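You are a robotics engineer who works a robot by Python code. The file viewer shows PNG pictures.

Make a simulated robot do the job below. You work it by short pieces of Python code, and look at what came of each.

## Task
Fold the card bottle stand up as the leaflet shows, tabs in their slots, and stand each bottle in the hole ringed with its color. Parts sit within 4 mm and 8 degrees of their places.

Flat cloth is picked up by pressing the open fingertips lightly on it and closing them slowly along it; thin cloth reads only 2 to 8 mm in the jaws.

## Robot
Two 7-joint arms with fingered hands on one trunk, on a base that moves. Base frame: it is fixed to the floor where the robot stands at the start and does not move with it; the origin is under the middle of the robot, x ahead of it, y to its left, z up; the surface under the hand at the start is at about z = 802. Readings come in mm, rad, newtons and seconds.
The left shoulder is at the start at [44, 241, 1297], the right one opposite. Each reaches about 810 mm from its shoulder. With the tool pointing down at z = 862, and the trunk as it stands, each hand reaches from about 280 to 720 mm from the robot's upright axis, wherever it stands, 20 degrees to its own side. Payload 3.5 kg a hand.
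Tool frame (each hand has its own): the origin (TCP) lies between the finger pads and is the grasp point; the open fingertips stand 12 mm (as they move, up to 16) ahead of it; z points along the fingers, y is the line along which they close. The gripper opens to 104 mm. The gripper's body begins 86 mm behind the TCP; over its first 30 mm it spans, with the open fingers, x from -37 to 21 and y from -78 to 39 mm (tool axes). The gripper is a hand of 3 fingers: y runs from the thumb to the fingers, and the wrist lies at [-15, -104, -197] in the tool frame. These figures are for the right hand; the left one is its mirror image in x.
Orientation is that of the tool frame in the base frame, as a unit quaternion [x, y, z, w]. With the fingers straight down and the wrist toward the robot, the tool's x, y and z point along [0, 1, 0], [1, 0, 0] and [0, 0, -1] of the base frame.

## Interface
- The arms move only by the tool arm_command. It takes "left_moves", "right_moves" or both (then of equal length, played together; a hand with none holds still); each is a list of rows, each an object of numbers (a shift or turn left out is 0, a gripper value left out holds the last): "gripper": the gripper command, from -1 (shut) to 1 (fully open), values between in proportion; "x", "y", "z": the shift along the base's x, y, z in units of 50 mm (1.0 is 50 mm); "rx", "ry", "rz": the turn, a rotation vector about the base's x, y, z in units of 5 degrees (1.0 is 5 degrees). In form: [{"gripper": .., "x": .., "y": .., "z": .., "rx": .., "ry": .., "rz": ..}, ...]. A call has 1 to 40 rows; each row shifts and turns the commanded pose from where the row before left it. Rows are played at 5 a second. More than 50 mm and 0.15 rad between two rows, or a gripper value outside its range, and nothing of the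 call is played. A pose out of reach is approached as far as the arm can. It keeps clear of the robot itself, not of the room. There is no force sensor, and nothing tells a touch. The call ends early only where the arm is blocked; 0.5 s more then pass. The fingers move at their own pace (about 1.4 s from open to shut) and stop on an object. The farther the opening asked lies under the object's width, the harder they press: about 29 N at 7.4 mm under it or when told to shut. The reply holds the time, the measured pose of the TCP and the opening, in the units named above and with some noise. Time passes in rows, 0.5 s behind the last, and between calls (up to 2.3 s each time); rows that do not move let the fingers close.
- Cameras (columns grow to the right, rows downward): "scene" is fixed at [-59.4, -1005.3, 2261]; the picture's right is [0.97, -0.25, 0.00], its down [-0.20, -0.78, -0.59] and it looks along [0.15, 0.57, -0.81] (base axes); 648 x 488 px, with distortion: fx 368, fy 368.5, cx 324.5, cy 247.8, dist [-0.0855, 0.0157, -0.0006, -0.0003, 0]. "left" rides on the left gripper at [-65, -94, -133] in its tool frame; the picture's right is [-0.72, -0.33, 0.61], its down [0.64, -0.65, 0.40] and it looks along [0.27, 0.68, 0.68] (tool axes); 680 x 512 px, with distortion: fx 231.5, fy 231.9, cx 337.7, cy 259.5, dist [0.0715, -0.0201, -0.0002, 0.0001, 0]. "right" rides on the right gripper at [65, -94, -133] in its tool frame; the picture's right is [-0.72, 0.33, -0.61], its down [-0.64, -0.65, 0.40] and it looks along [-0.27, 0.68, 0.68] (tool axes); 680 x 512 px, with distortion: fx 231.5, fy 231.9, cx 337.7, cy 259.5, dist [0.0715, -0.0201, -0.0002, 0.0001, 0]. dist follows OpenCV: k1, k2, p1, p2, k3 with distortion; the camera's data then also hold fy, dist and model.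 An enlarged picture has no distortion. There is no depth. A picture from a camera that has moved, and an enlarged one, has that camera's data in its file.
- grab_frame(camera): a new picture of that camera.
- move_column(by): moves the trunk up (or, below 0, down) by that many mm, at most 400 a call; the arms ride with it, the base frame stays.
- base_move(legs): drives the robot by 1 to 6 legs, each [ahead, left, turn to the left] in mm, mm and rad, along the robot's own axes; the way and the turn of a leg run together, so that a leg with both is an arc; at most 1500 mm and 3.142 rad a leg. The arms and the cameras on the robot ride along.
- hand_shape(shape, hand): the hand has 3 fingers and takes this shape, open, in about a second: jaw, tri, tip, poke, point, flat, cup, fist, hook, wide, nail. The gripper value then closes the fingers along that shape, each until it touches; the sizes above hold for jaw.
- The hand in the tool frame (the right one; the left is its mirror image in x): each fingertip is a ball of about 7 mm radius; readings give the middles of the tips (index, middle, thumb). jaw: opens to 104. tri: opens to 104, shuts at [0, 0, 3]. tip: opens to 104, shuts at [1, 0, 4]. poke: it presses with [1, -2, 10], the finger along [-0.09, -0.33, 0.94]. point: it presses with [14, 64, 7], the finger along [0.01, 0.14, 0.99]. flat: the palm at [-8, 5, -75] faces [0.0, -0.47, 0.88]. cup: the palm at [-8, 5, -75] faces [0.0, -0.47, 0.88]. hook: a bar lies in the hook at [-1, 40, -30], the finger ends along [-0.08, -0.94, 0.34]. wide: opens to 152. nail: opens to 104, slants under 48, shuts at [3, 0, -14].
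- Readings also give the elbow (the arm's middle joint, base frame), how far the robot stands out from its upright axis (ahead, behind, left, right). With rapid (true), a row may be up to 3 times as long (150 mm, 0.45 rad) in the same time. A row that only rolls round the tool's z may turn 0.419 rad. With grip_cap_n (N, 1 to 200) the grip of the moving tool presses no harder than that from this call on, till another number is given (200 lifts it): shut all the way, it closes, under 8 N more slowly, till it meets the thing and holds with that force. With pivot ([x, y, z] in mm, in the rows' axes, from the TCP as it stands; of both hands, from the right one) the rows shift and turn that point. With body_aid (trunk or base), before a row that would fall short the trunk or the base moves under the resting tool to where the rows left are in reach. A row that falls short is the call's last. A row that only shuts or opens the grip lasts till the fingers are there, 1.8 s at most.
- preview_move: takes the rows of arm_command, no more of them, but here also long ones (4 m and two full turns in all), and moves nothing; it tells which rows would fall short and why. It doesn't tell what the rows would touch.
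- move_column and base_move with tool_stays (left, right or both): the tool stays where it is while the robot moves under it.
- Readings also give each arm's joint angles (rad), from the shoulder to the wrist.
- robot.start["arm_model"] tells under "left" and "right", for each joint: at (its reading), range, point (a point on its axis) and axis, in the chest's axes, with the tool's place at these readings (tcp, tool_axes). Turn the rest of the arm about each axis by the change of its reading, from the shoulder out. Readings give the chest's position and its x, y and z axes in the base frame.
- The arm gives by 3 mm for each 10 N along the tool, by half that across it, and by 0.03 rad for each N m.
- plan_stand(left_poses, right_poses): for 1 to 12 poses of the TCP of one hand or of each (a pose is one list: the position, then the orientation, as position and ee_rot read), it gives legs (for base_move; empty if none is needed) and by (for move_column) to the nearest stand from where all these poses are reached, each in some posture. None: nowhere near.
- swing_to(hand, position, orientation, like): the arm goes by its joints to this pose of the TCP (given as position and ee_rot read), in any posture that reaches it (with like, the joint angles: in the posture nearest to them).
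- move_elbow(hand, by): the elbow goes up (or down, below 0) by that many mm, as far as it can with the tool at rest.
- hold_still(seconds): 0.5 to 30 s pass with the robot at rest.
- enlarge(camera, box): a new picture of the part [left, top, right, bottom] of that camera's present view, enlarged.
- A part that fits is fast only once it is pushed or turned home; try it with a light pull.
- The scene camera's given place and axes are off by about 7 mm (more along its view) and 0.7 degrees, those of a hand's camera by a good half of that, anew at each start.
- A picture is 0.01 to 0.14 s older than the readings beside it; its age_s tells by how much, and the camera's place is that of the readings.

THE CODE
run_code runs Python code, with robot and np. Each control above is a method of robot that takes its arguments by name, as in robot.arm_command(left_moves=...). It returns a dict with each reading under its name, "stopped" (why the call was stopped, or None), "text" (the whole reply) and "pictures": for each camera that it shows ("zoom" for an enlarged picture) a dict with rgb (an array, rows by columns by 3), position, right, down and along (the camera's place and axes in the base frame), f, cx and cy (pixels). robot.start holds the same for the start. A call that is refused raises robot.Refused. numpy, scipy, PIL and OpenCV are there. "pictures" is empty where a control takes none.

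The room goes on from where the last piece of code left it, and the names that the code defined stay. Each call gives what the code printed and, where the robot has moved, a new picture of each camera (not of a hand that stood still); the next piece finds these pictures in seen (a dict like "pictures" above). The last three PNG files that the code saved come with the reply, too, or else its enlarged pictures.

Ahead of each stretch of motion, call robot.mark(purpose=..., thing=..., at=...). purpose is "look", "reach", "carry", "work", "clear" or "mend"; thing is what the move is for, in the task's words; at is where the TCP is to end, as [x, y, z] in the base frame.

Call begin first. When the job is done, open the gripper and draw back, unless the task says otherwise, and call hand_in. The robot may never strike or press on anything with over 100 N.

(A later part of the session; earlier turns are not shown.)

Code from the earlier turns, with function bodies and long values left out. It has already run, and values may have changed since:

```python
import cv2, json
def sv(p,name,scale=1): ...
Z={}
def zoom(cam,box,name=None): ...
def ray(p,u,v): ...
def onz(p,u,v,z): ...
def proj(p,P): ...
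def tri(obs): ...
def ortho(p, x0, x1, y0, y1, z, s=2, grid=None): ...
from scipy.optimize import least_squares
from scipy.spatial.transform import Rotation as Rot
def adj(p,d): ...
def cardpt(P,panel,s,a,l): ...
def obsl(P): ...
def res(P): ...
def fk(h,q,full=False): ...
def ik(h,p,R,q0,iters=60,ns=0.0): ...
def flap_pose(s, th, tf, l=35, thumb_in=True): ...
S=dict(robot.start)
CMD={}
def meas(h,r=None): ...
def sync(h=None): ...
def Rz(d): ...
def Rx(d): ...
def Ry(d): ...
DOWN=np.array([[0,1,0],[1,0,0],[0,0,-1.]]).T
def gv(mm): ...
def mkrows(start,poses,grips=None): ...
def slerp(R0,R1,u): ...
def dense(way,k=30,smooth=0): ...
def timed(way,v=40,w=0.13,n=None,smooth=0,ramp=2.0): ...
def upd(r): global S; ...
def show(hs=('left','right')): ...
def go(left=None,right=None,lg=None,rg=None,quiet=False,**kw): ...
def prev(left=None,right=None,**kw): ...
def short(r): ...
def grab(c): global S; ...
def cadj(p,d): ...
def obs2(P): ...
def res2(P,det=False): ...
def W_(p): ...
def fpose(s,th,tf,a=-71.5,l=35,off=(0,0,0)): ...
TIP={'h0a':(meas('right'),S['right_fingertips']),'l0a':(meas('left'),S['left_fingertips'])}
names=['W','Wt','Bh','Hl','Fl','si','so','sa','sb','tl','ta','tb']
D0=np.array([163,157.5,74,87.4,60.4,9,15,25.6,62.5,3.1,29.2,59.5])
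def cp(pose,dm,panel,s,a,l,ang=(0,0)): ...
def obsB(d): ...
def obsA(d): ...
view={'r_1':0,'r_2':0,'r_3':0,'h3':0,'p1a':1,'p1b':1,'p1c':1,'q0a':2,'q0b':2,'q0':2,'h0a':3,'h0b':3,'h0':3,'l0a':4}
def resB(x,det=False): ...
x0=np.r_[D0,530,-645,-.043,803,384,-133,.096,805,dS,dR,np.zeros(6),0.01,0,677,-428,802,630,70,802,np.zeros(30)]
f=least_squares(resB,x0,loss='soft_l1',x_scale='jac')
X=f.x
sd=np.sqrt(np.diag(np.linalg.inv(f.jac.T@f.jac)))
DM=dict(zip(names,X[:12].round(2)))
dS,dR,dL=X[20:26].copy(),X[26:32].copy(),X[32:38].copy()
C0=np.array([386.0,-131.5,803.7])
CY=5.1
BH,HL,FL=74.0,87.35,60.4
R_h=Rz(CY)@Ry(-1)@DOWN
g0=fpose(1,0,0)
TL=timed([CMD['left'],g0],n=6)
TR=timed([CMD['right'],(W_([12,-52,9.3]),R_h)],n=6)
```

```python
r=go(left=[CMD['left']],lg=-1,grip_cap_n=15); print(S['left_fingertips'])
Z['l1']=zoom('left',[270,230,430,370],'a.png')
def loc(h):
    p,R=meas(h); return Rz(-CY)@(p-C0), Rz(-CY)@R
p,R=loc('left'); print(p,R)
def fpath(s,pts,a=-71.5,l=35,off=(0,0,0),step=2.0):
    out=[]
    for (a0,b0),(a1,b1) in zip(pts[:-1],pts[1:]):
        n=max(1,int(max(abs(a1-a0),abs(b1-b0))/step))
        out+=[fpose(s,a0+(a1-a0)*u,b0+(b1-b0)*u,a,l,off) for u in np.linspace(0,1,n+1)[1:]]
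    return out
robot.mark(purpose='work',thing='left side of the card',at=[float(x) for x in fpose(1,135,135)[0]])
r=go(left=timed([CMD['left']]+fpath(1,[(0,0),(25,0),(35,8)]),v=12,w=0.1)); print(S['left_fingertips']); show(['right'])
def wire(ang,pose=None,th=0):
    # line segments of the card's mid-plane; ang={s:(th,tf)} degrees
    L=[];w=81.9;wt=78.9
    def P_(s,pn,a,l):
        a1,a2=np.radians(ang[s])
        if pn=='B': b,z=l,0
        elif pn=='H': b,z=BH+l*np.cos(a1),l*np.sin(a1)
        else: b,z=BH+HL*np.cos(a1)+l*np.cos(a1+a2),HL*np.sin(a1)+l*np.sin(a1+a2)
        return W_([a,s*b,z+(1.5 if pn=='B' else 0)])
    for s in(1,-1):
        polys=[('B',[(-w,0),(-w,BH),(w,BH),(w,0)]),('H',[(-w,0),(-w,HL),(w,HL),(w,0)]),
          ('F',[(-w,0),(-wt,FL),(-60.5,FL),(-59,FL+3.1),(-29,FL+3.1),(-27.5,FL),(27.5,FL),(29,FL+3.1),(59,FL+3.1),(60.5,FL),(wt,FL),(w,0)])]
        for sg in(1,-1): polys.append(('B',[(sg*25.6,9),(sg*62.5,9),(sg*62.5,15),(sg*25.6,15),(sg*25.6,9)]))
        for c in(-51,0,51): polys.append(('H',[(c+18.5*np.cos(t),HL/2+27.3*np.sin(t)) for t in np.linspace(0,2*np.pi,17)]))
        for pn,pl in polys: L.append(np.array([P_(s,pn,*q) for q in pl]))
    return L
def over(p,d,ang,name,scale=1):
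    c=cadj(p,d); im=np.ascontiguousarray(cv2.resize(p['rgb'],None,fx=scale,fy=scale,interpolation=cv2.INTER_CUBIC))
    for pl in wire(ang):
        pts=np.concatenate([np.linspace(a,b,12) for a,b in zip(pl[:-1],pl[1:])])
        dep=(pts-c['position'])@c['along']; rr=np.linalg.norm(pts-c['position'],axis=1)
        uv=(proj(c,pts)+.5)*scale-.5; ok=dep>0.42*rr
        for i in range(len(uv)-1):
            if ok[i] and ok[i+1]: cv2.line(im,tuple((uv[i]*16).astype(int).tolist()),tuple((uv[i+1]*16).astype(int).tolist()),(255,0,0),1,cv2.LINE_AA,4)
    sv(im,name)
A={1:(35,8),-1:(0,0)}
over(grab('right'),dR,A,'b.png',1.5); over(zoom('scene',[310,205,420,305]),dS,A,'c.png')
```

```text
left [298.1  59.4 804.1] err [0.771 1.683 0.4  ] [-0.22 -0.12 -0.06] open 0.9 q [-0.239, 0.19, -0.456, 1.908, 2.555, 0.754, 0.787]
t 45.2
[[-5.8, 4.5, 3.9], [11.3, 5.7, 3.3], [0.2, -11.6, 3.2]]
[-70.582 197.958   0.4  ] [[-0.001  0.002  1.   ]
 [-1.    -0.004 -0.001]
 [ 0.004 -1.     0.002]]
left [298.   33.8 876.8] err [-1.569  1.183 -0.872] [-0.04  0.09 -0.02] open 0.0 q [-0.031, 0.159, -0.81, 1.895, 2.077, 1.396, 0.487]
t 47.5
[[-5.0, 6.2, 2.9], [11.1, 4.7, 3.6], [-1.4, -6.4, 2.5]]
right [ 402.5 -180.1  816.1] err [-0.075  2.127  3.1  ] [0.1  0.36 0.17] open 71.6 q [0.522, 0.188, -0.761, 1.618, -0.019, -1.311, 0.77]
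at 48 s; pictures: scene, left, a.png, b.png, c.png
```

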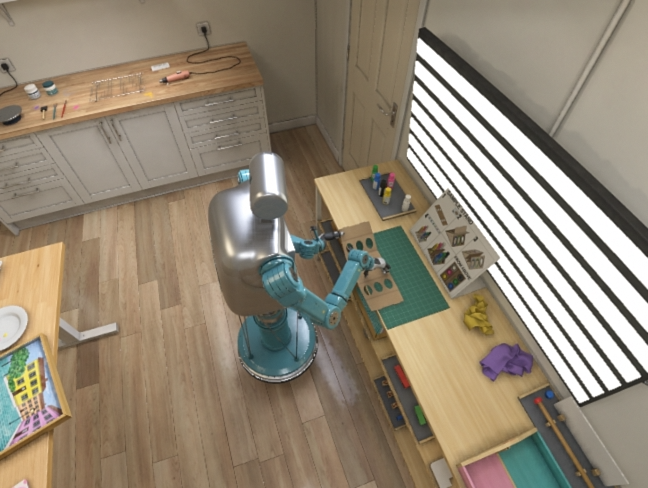

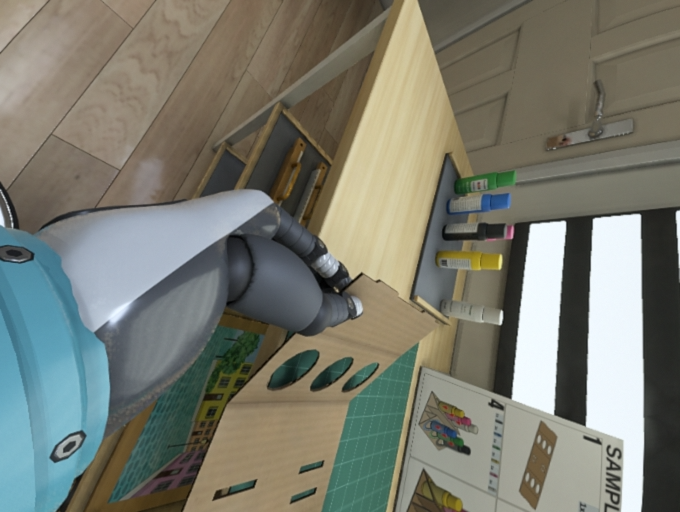

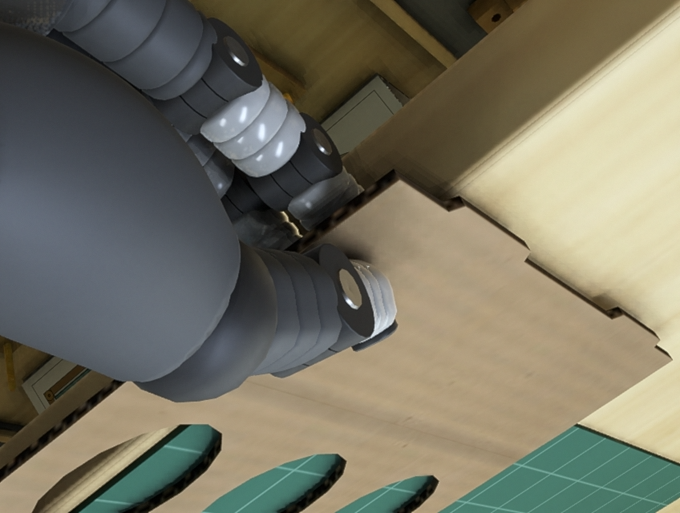

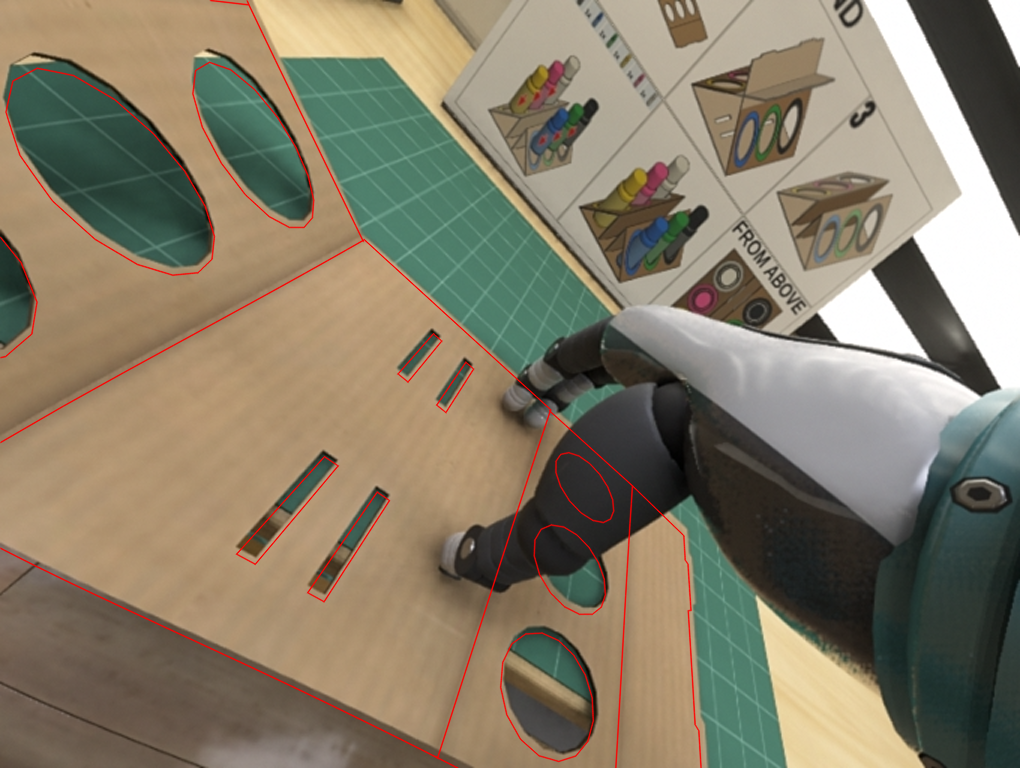

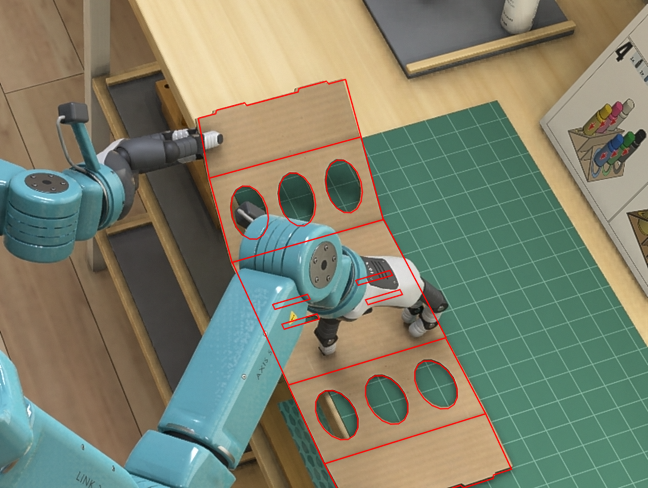

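```python
T=timed([CMD['left']]+fpath(1,[(35,8),(45,20),(52,45),(58,80),(64,110),(76,130),(90,135)]),v=12,w=0.12)
print(len(T),short(prev(left=T+[fpose(1,110,135),fpose(1,135,135)])))
r=go(left=T); print(S['left_fingertips']); show(['right'])
A={1:(90,135),-1:(0,0)}
over(grab('left'),dL,A,'a.png',1.5);over(grab('right'),dR,A,'b.png',1.5); over(zoom('scene',[310,205,420,305]),dS,A,'c.png')
```

```text
29 ok
left [310.  -86.6 867.9] err [-0.405  2.2    1.599] [-0.   -0.05  0.27] open 0.0 q [0.29, 0.346, -1.285, 1.354, 0.993, 1.122, -1.56]
t 53.8
[[-5.0, 6.3, 4.5], [12.5, 4.9, 2.3], [1.3, -7.1, 2.8]]
right [ 402.9 -180.3  816. ] err [0.325 1.927 3.   ] [0.1  0.36 0.17] open 71.2 q [0.52, 0.188, -0.761, 1.614, -0.021, -1.307, 0.77]
at 54 s; pictures: scene, left, a.png, b.png, c.png
```

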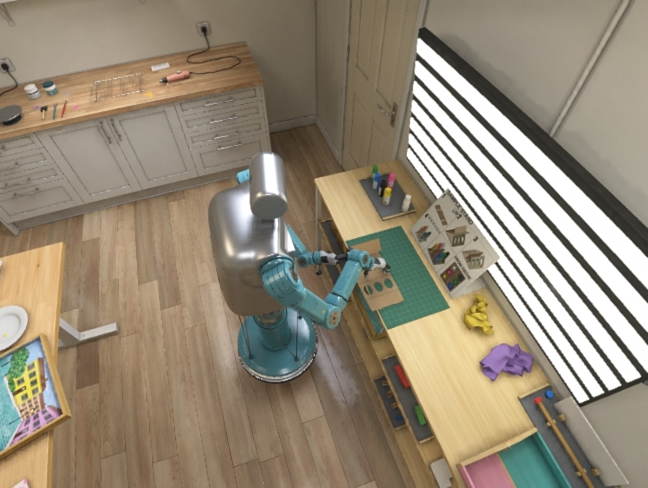

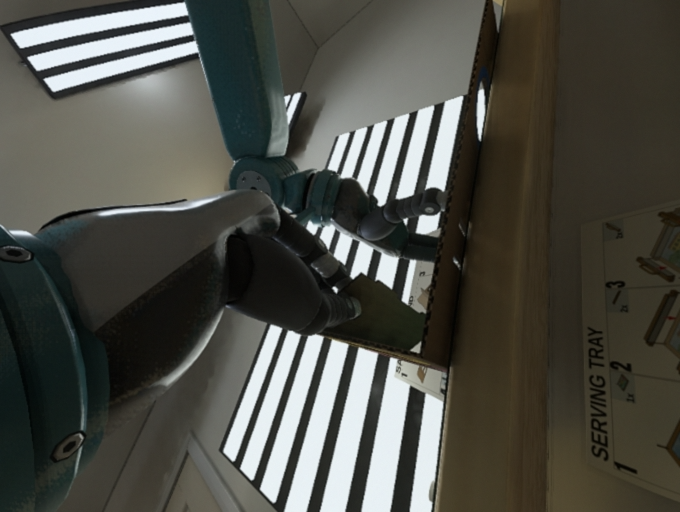

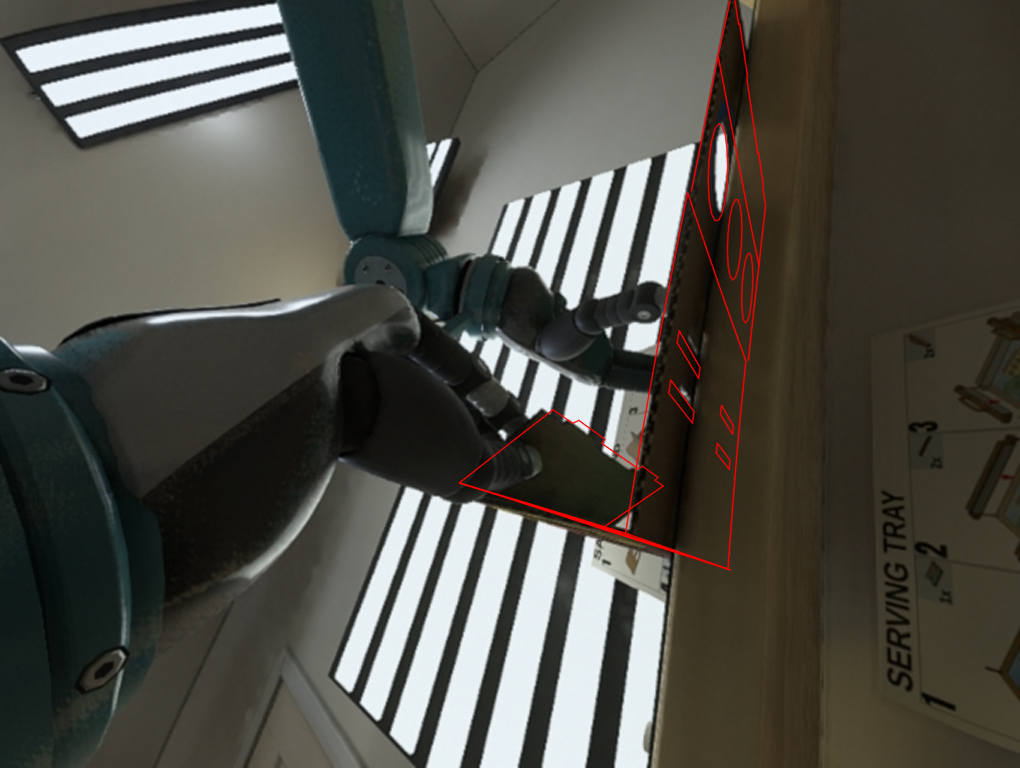

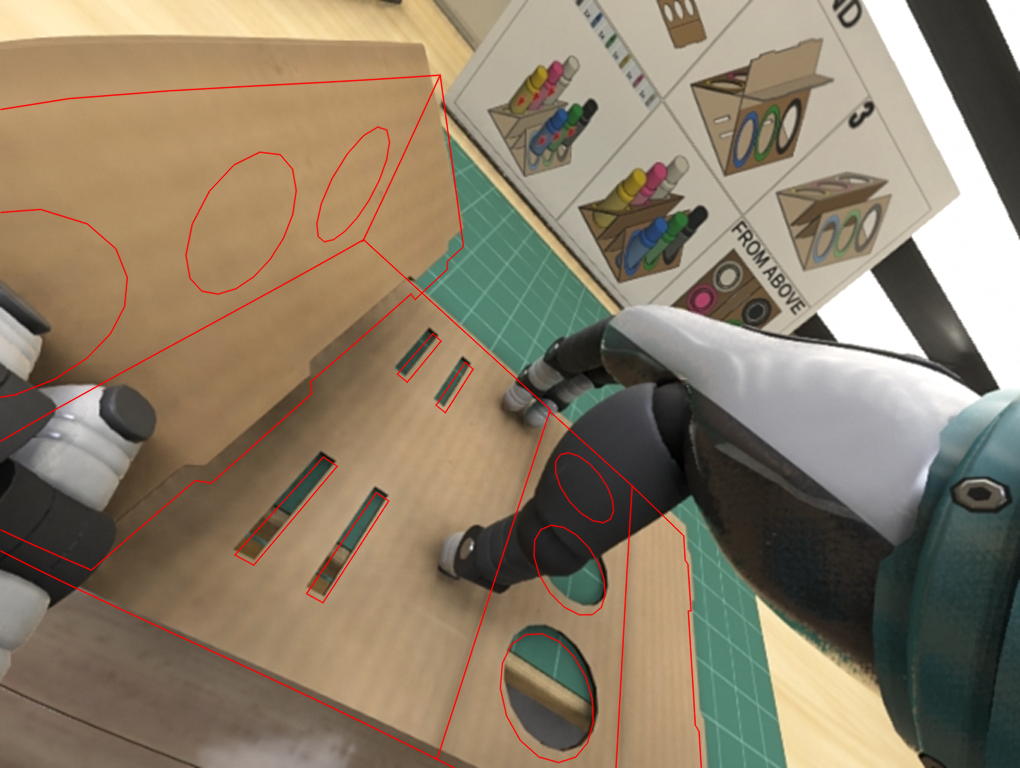

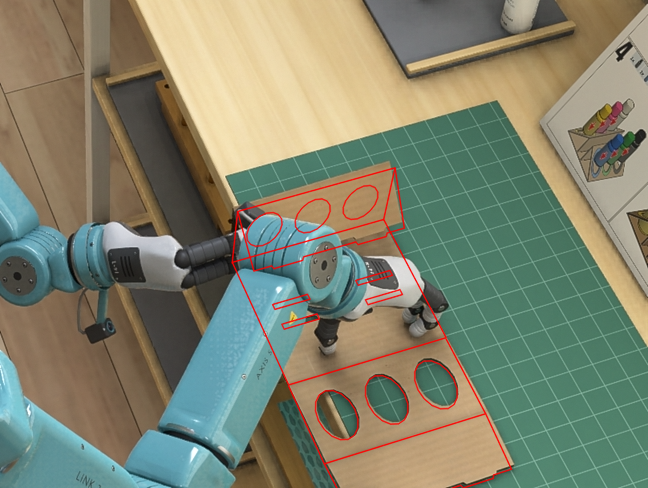

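```python
Z['f1']=zoom('right',[170,10,350,220],'a.png')
Z['f2']=zoom('right',[20,190,280,410],'b.png')
Z['f3']=zoom('left',[290,240,470,400])
im=Z['f3']['rgb'].astype(float); sv((255*(im/255)**0.5).astype(np.uint8),'c.png')
```

```text
at 54 s; pictures: a.png, b.png, c.png
```

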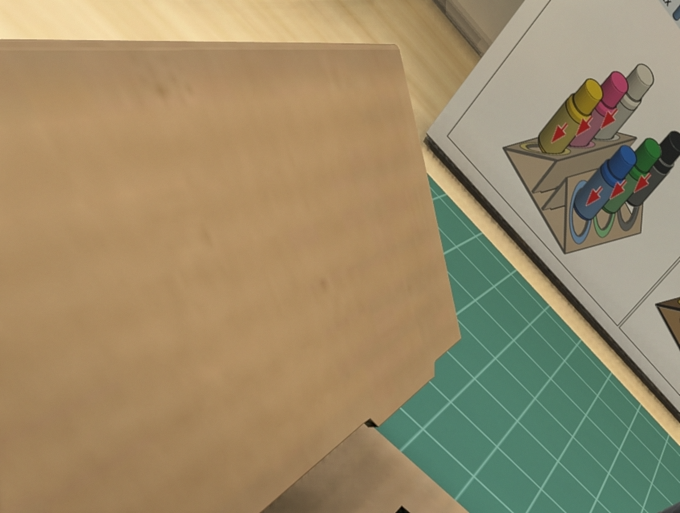

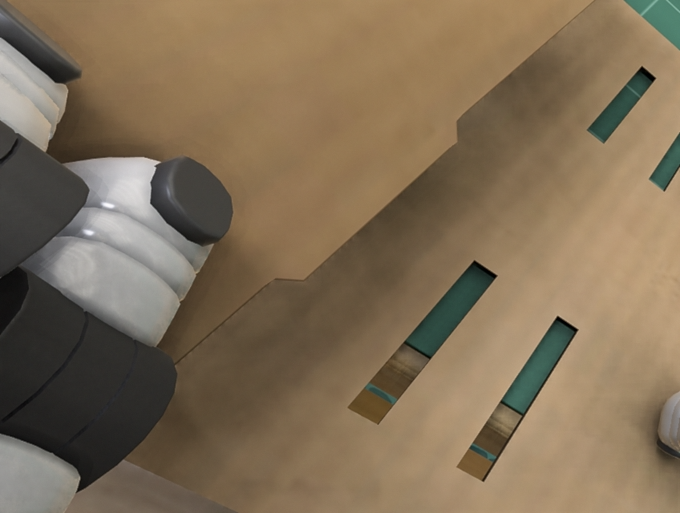

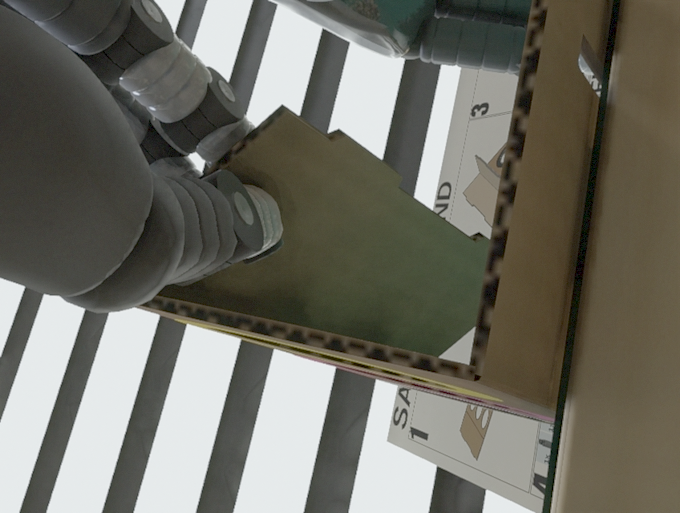

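```python
def sec(p,d,uv,a):
    o,v=ray(cadj(p,d),*uv); o=Rz(-CY)@(o-C0); v=Rz(-CY)@v
    return (o+v*(a-o[0])/v[0])[1:]
def secz(p,d,uv,z):
    o,v=ray(cadj(p,d),*uv); o=Rz(-CY)@(o-C0); v=Rz(-CY)@v
    return (o+v*(z-o[2])/v[2])[:2]
for n,k,d,uv,a in[('tip far outer','f1',dR,(461,337),78.9),('root far outer','f1',dR,(400,53),81.9),('ridge','f1',dR,(397,44),81.9),('tab','f1',dR,(434,377),59),('tab','f2',dR,(457,142),29),('tab','f2',dR,(305,280),-29),
  ('tip near outer','f3',dL,(282,105),-78.9),('tip near inner','f3',dL,(290,111),-78.9),('BH inner','f3',dL,(470,366),-81.9),('BH outer','f3',dL,(476,380),-81.9),('H inner','f3',dL,(200,306),-81.9),('H outer','f3',dL,(200,319),-81.9),('B top','f3',dL,(527,40),-81.9),('B bot','f3',dL,(541,40),-81.9)]:
    print(n,sec(Z[k],d,uv,a))
for uv in[(348,407),(379,424),(497,276),(475,260),(587,130),(604,143),(656,78),(642,66),(457,467),(484,482),(578,330)]: print(secz(Z['f2'],dR,uv,1.5))
print(loc('left'))
```

```text
tip far outer [36.116 52.112]
root far outer [81.961 89.24 ]
ridge [83.274 90.022]
tab [33.163 49.672]
tab [ 48.871 -54.181]
tab [ 50.717 -72.175]
tip near outer [31.193 50.795]
tip near inner [32.447 48.276]
BH inner [72.817  0.042]
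BH outer [74.539 -1.209]
H inner [76.079 55.343]
H outer [78.451 54.434]
B top [17.607 -0.087]
B bot [17.634 -2.449]
[-61.349  16.185]
[-61.259   9.59 ]
[-24.374  10.347]
[-24.214  16.73 ]
[27.38  17.558]
[27.626 11.189]
[64.583 11.866]
[64.464 18.189]
[-61.052  -8.047]
[-60.993 -14.53 ]
[-23.976 -13.815]
(array([-71.708,  51.478,  64.2  ]), array([[-0.004,  0.003,  1.   ],
       [ 0.707, -0.707,  0.005],
       [ 0.707,  0.707,  0.001]]))
at 54 s; pictures: none, as the robot has not moved
```

```python
def refit(p,d,pairs,z=1.5,apply=True):
    global C0,CY
    O=np.array([secz(p,d,uv,z) for uv,_ in pairs]); M=np.array([m for _,m in pairs],float)
    o,m=O.mean(0),M.mean(0); Hh=(M-m).T@(O-o); th=np.arctan2(Hh[0,1]-Hh[1,0],Hh[0,0]+Hh[1,1]); R2=Rz(np.degrees(th))[:2,:2]; t=o-R2@m
    print('shift',t,'yaw',np.degrees(th),'rms',np.sqrt(np.mean((M@R2.T+t-O)**2)),'scale',np.linalg.norm(O-o)/np.linalg.norm(M-m))
    if apply: C0=W_([t[0],t[1],0]); CY+=np.degrees(th)
si,so,sa,sb=8.92,15.13,25.6,62.5
refit(Z['f2'],dR,list(zip([(348,407),(379,424),(497,276),(475,260),(587,130),(604,143),(656,78),(642,66),(457,467),(484,482),(578,330)],[(-sb,so),(-sb,si),(-sa,si),(-sa,so),(sa,so),(sa,si),(sb,si),(sb,so),(-sb,-si),(-sb,-so),(-sa,-so)])))
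print(C0,CY,loc('left')[0],Rz(-CY)@(CMD['left'][0]-C0))
def fpose(s,th,tf,a=-71.5,l=35,off=(0,0,0),lead=0):
    p,R=flap_pose(s,th,tf,l); return W_(p+[a,0,0]+np.array(off,float)),Rz(CY)@Rx(s*lead)@R
aL=loc('left')[0][0]
pts=[fpose(1,th,133+2*(th-86)/49,aL,37.5,(0,-1.0,-0.5),5.5) for th in np.linspace(88,127,20)]
print(Rz(-CY)@(pts[0][0]-C0),Rz(-CY)@(pts[-1][0]-C0))
r=go(left=timed([CMD['left']]+pts,v=10,w=0.09)); show(['right']); print(loc('left'),S['left_fingertips'])
Z['g1']=zoom('right',[100,160,360,400],'a.png')
A={1:(127,134.7),-1:(0,0)}
over(grab('right'),dR,A,'b.png',1.5)
Z['g3']=zoom('left',[290,220,470,380]); sv((255*(Z['g3']['rgb']/255)**0.5).astype(np.uint8),'c.png')
```

```text
shift [1.668 1.883] yaw 0.9381658358950284 rms 0.29381573098998504 scale 1.007926061373119
[ 387.494 -129.476  803.7  ] 6.038165835895028 [-72.554  50.79   64.2  ] [-72.383  48.56   62.601]
[-72.554  47.782  62.154] [-72.554  15.001  32.156]
left [ 312.3 -122.5  837. ] err [-1.465 -0.31   1.144] [-0.25 -0.19 -0.2 ] open 0.0 q [0.164, 0.321, -1.087, 1.543, 1.185, 0.527, -2.445]
t 56.4
right [ 402.9 -179.9  816.2] err [0.325 2.327 3.2  ] [0.1  0.36 0.01] open 71.9 q [0.522, 0.187, -0.761, 1.618, -0.021, -1.309, 0.771]
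(array([-74.043,  14.847,  33.3  ]), array([[-0.003, -0.004,  1.   ],
       [ 0.054, -0.999, -0.003],
       [ 0.999,  0.054,  0.003]])) [[-5.7, 6.7, 3.0], [12.5, 4.9, 2.3], [1.3, -7.1, 2.8]]
at 56 s; pictures: scene, left, a.png, b.png, c.png
```

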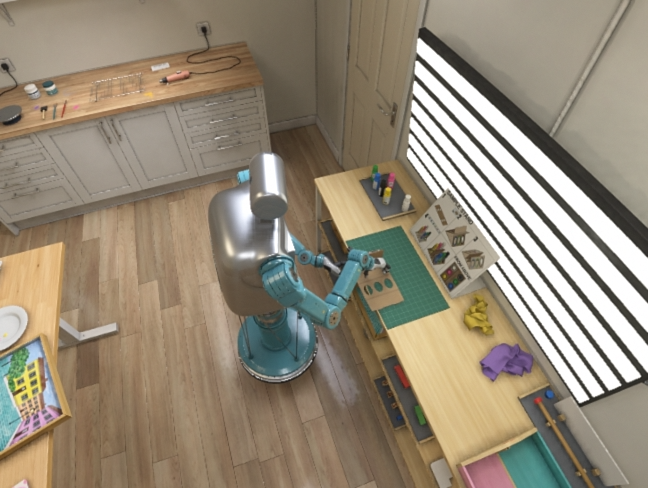

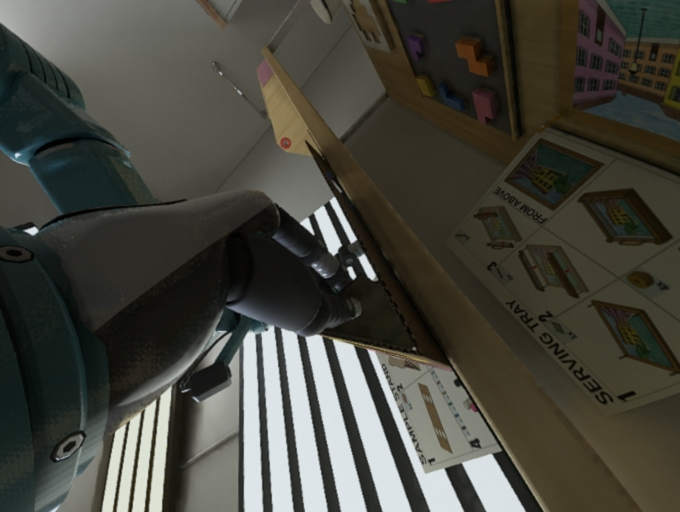

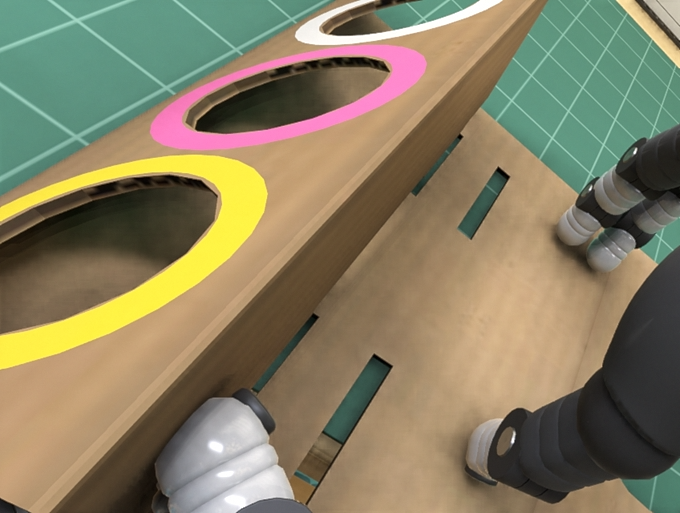

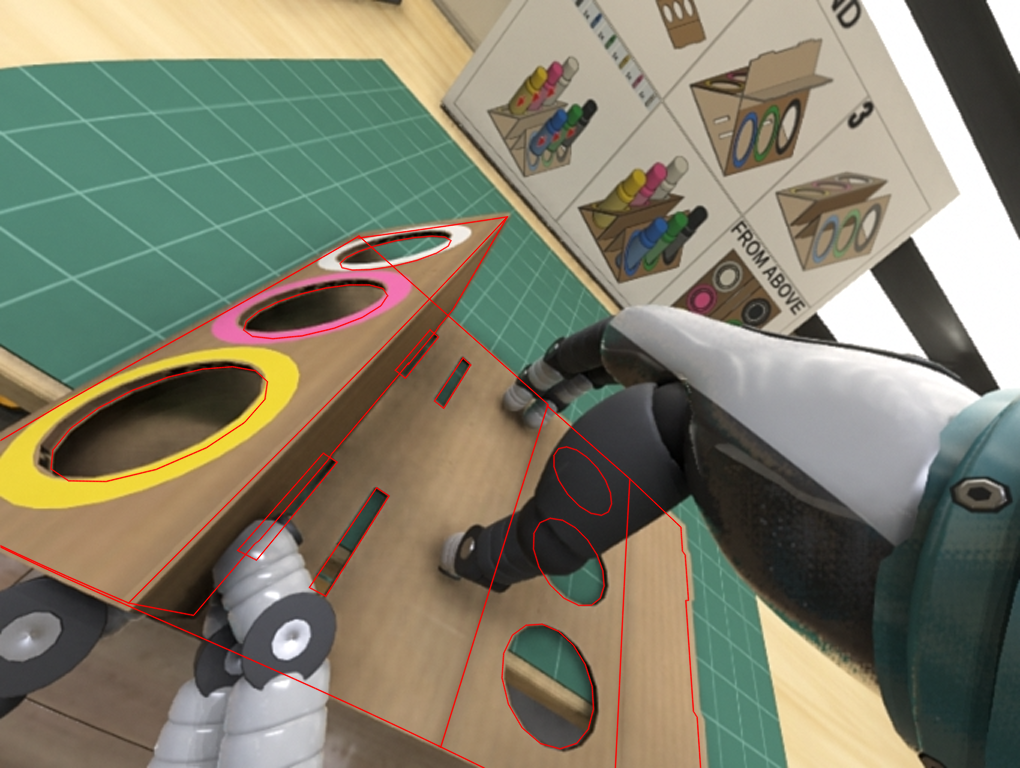

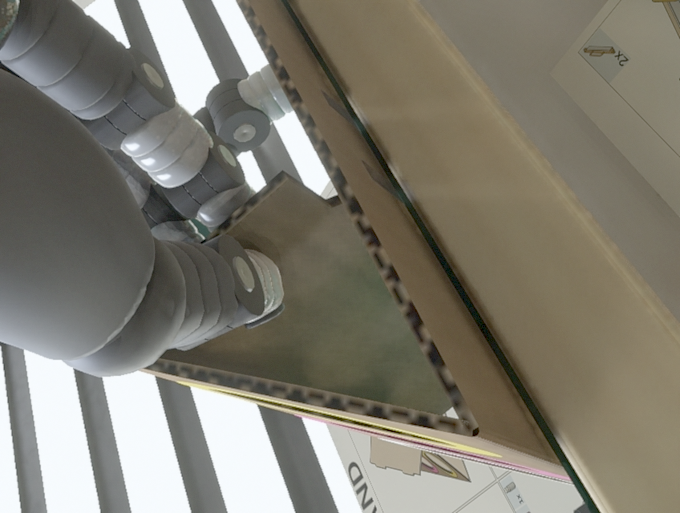

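```python
for n,uv,a in[('tip near outer',(283,170),-78.9),('tip near inner',(291,176),-78.9),('BH inner',(462,421),-81.9),('BH outer',(476,436),-81.9),('B top',(270,72),-81.9),('B bot',(281,66),-81.9),('tabtip outer',(337,196),-59)]:
    print(n,sec(Z['g3'],dL,uv,a))
Z['g2']=zoom('right',[240,195,330,285],'a.png')
Z['g4']=zoom('right',[160,280,270,400],'b.png')
for uv in[(410,197),(311,314),(256,384),(478,110)]: print([secz(Z['g1'],dR,uv,z) for z in(7,10)])
for uv in[(320,315),(464,135),(418,195),(374,353),(393,365),(499,166),(510,175),(457,228),(471,240)]: print(secz(Z['g1'],dR,uv,1.5))
print(Rz(-CY)@(cadj(Z['g1'],dR)['position']-C0))
```

```text
tip near outer [9.592 9.758]
tip near inner [12.224  8.706]
BH inner [72.824  0.045]
BH outer [75.664 -0.785]
B top [-13.348   1.129]
B bot [-12.586  -1.863]
tabtip outer [9.752 7.492]
[array([20.054, 10.627]), array([17.801, 10.748])]
[array([-28.393,  11.409]), array([-29.581,  11.512])]
[array([-48.377,  11.014]), array([-49.126,  11.126])]
[array([74.28 , 11.406]), array([70.834, 11.509])]
[-25.118   9.239]
[63.908  9.318]
[26.929  8.768]
[-25.581  -8.564]
[-25.434 -14.909]
[63.489 -8.872]
[ 63.68  -14.608]
[26.197 -8.581]
[ 25.872 -15.049]
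[-82.418  16.124 143.428]
at 56 s; pictures: a.png, b.png
```

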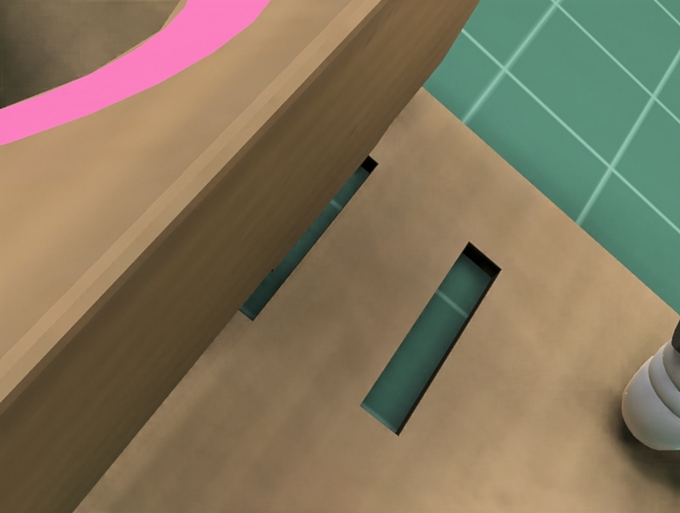

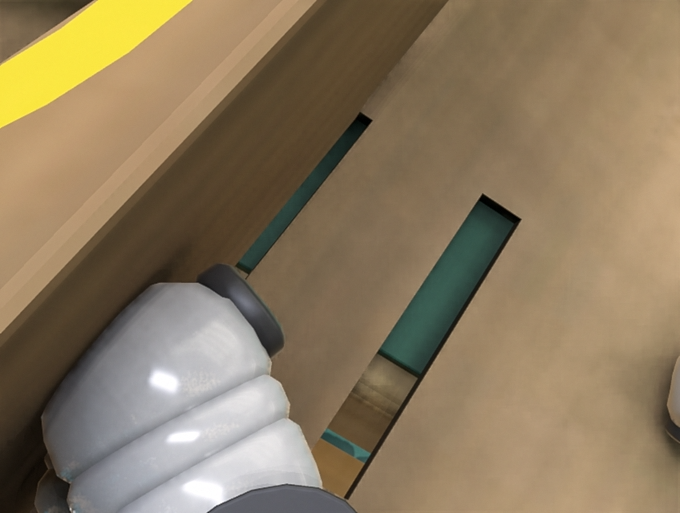

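```python
def swing(h,s,deg,extra=(0,0,0),n=6):
    p,R=CMD[h]; piv=W_([0,s*BH,0]); ax=Rz(CY)@np.array([1.,0,0]); out=[]
    for u in np.linspace(0,1,n+1)[1:]:
        Q=Rot.from_rotvec(ax*np.radians(s*deg*u)).as_matrix(); out.append((piv+Q@(p-piv)+Rz(CY)@np.array(extra,float)*u,Q@R))
    return out
r=go(left=swing('left',1,9.0,(0,0,0),6)); show(['right']); print(loc('left')[0],S['left_fingertips'])
Z['g2']=zoom('right',[240,195,330,285],'a.png')
Z['g1']=zoom('right',[100,160,360,400],'b.png')
Z['g3']=zoom('left',[320,230,460,380]); sv((255*(Z['g3']['rgb']/255)**0.5).astype(np.uint8),'c.png')
```

```text
left [ 314.7 -125.7  828. ] err [0.483 0.77  1.769] [-0.24 -0.18  0.04] open 0.0 q [0.091, 0.267, -0.976, 1.569, 1.302, 0.386, -2.763]
t 58.0
right [ 402.6 -179.8  816.1] err [0.025 2.427 3.1  ] [0.02 0.27 0.01] open 70.7 q [0.52, 0.187, -0.761, 1.618, -0.023, -1.309, 0.771]
[-71.993  11.412  24.3  ] [[-5.0, 4.9, 3.4], [12.4, 4.4, 2.9], [1.6, -8.4, 3.0]]
at 58 s; pictures: scene, left, a.png, b.png, c.png
```

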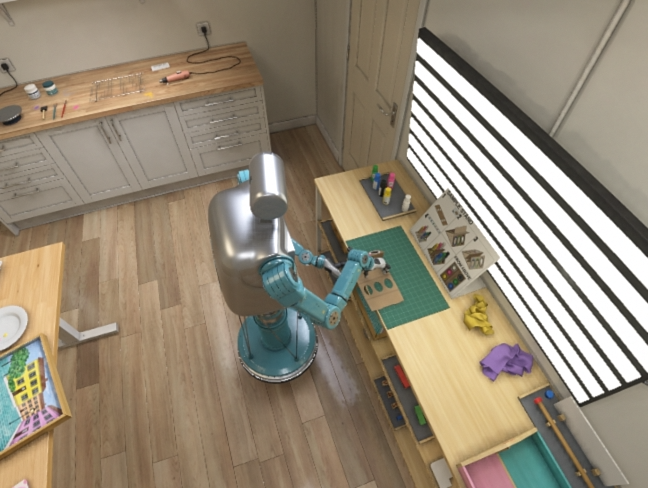

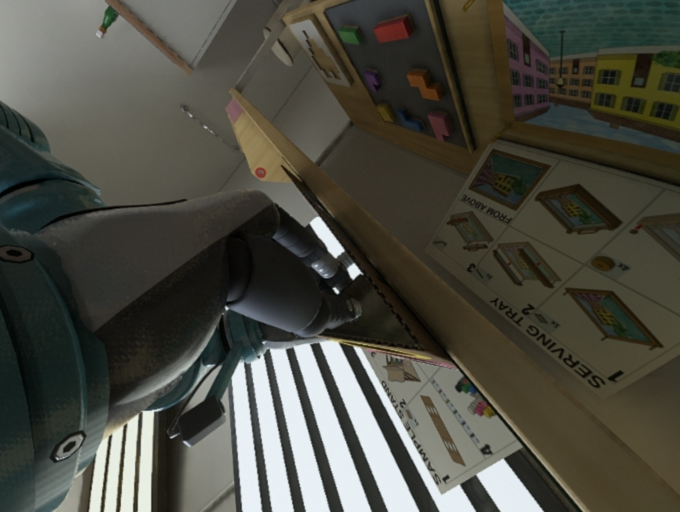

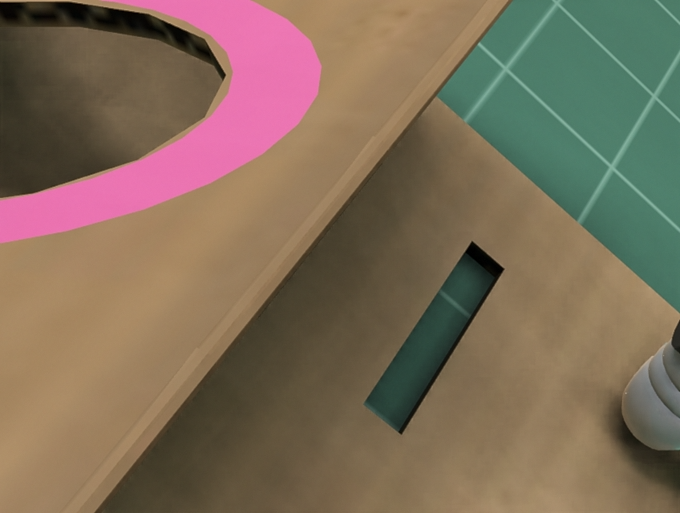

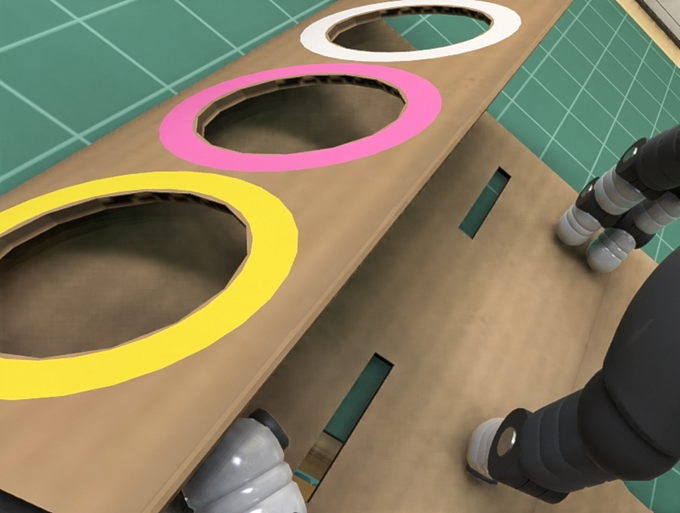

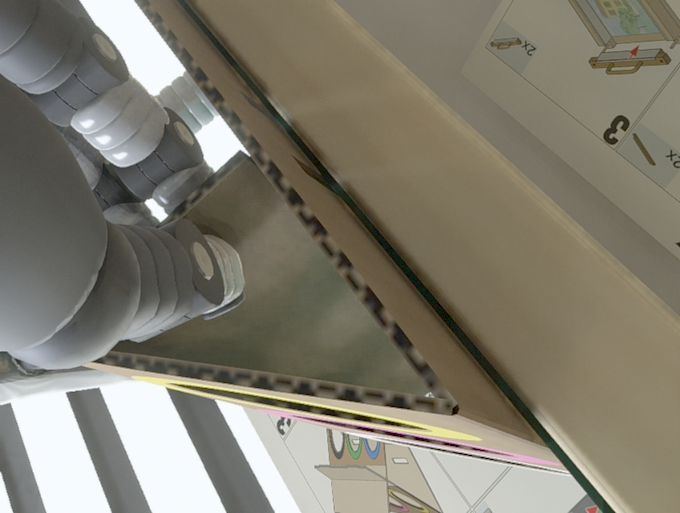

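```python
def gam(p,name,g=0.5): sv((255*(p['rgb']/255)**g).astype(np.uint8),name)
Z['g5']=zoom('left',[340,245,400,295]); gam(Z['g5'],'a.png',0.45)
A={1:(135,135),-1:(0,0)}
over(zoom('scene',[335,230,405,290]),dS,A,'b.png',1.5)
over(grab('right'),dR,A,'c.png',1.5)
print(sec(Z['g3'],dL,(240,152),-78.9),sec(Z['g3'],dL,(250,158),-78.9),sec(Z['g3'],dL,(243,143),-81.9))
```

```text
[10.372  3.264] [13.33   2.341] [11.75   0.958]
at 58 s; pictures: a.png, b.png, c.png
```

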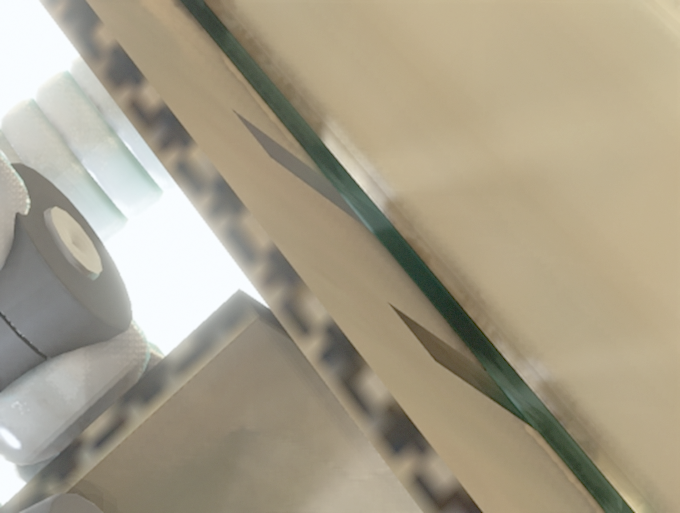

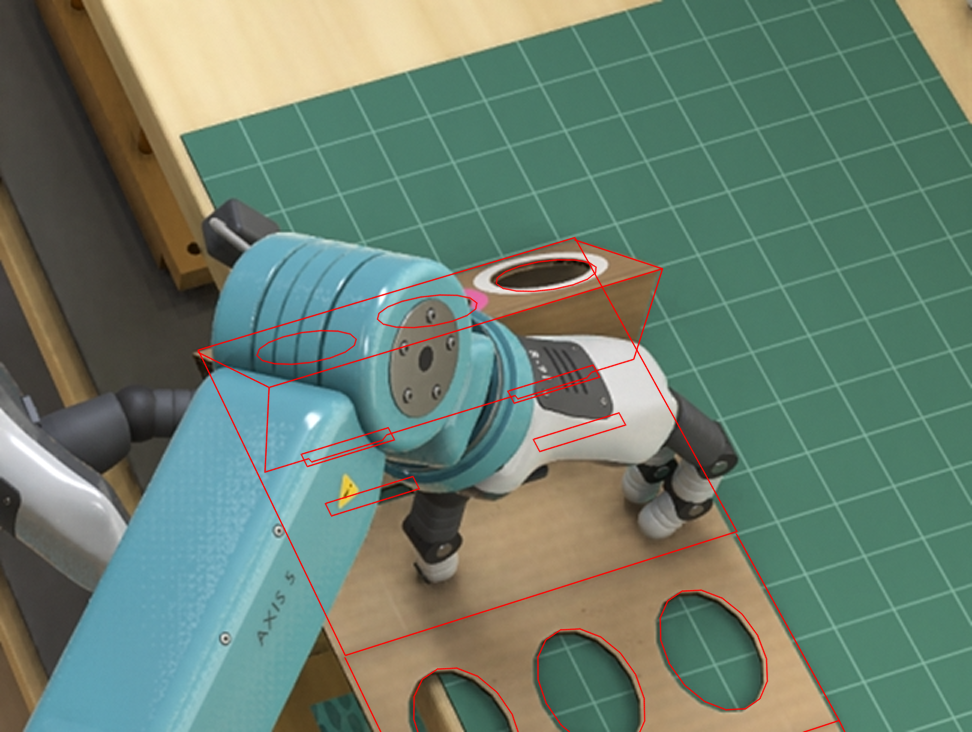

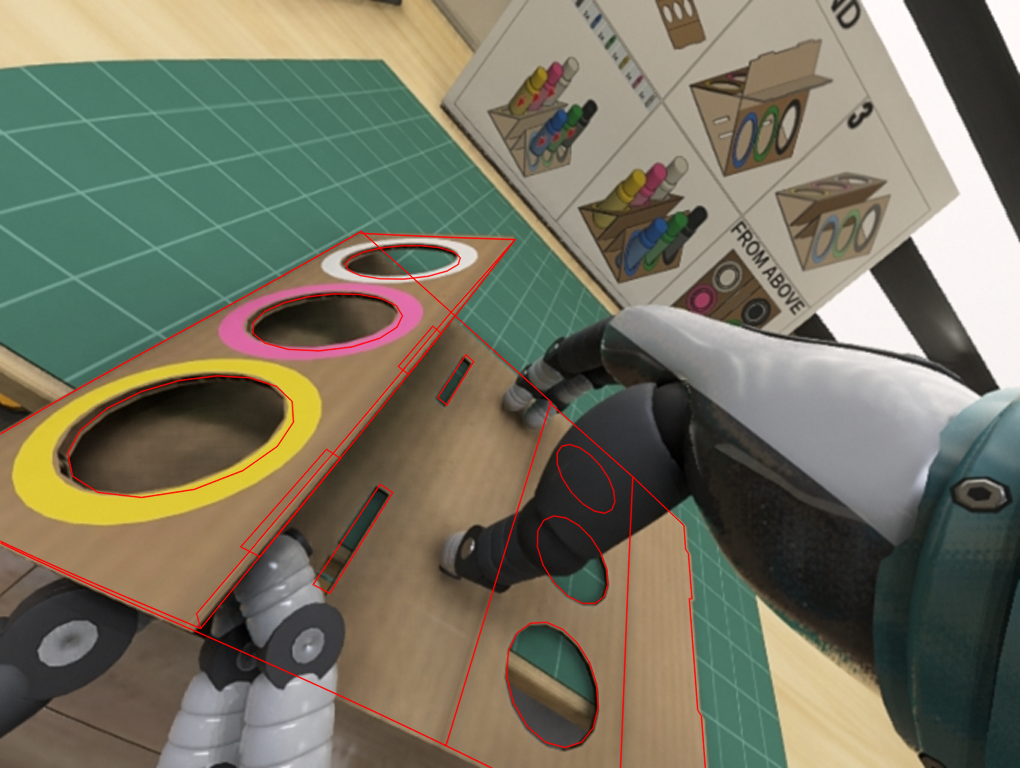

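```python
p,R=CMD['left']
r=go(left=[(p+[0,0,-1.3],R),(p+[0,0,-2.6],R)]); show(['right']); print(loc('left')[0],S['left_fingertips'])
Z['g5']=zoom('left',[340,245,400,295]); gam(Z['g5'],'a.png',0.45)
Z['g3']=zoom('left',[320,230,460,380]); gam(Z['g3'],'b.png')
over(grab('right'),dR,A,'c.png',1.5)
```

```text
left [ 314.1 -126.5  828.1] err [-0.117 -0.03   4.469] [-0.15 -0.34  0.12] open 0.0 q [0.098, 0.267, -0.986, 1.557, 1.288, 0.398, -2.744]
t 58.6
right [ 402.6 -179.8  816.2] err [0.025 2.427 3.2  ] [0.02 0.27 0.01] open 70.6 q [0.52, 0.187, -0.763, 1.618, -0.024, -1.307, 0.773]
[-72.674  10.68   24.4  ] [[-5.0, 4.9, 3.4], [12.4, 4.4, 2.9], [1.6, -8.4, 3.0]]
at 59 s; pictures: scene, a.png, b.png, c.png
```

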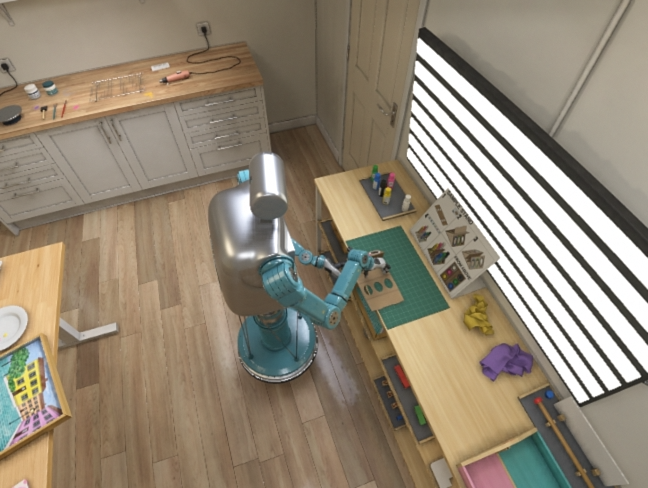

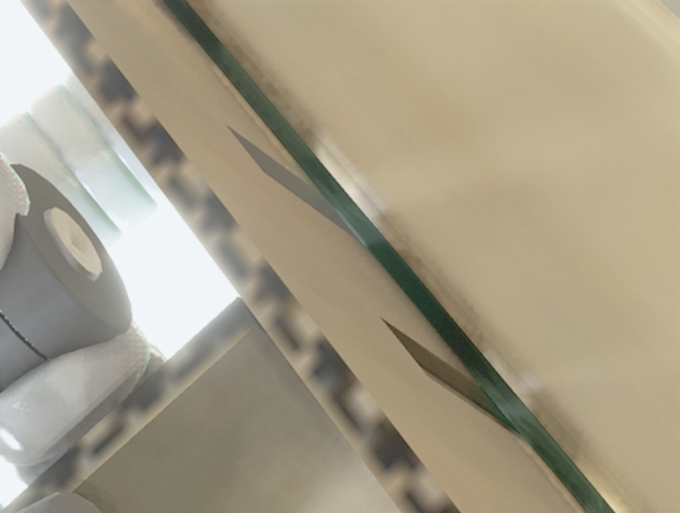

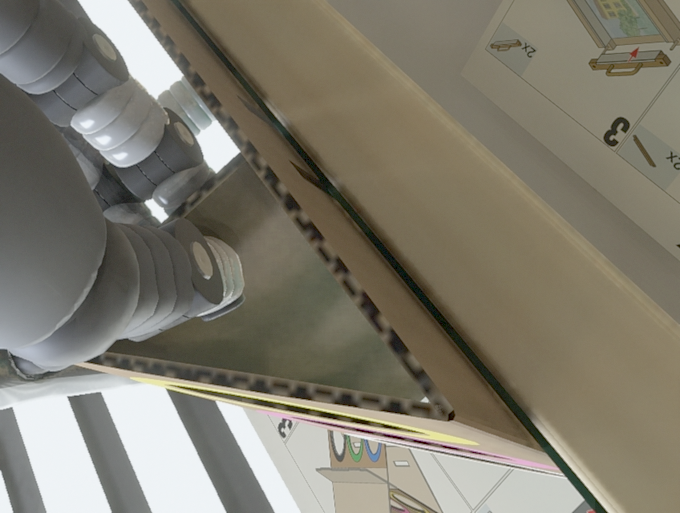

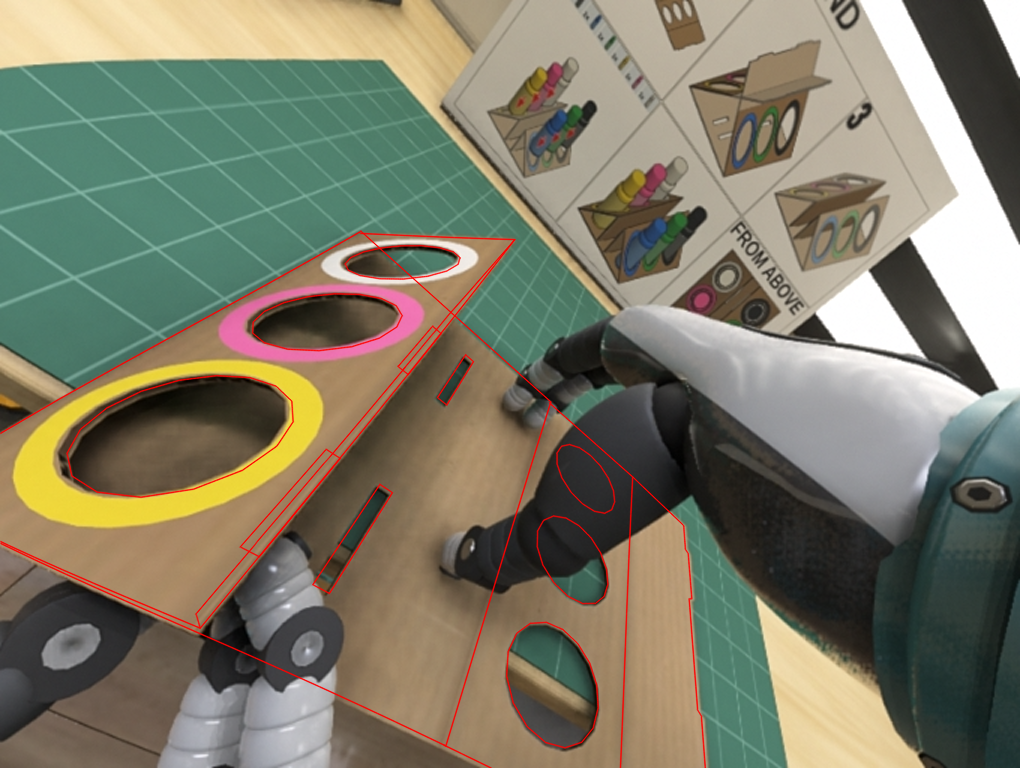

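```python
p,R=CMD['left']
r=go(left=[(p+[0,0,3.2],R),(p+[0,0,6.3],R)]); show(['right']); print(loc('left')[0],S['left_fingertips'])
Z['g5']=zoom('left',[340,245,400,295]); gam(Z['g5'],'a.png',0.45)
Z['g3']=zoom('left',[320,230,460,380]); gam(Z['g3'],'b.png')
over(grab('right'),dR,A,'c.png',1.5)
```

```text
left [ 313.8 -126.8  828.5] err [-0.417 -0.33  -1.431] [-0.01  0.1  -0.35] open 0.0 q [0.082, 0.265, -0.962, 1.578, 1.311, 0.368, -2.779]
t 59.5
right [ 403.1 -179.7  816.3] err [0.525 2.527 3.3  ] [0.02 0.27 0.01] open 72.9 q [0.522, 0.187, -0.761, 1.62, -0.023, -1.311, 0.771]
[-73.004  10.413  24.8  ] [[-5.0, 4.9, 3.4], [10.6, 5.5, 3.0], [0.6, -7.8, 3.1]]
at 60 s; pictures: scene, a.png, b.png, c.png
```

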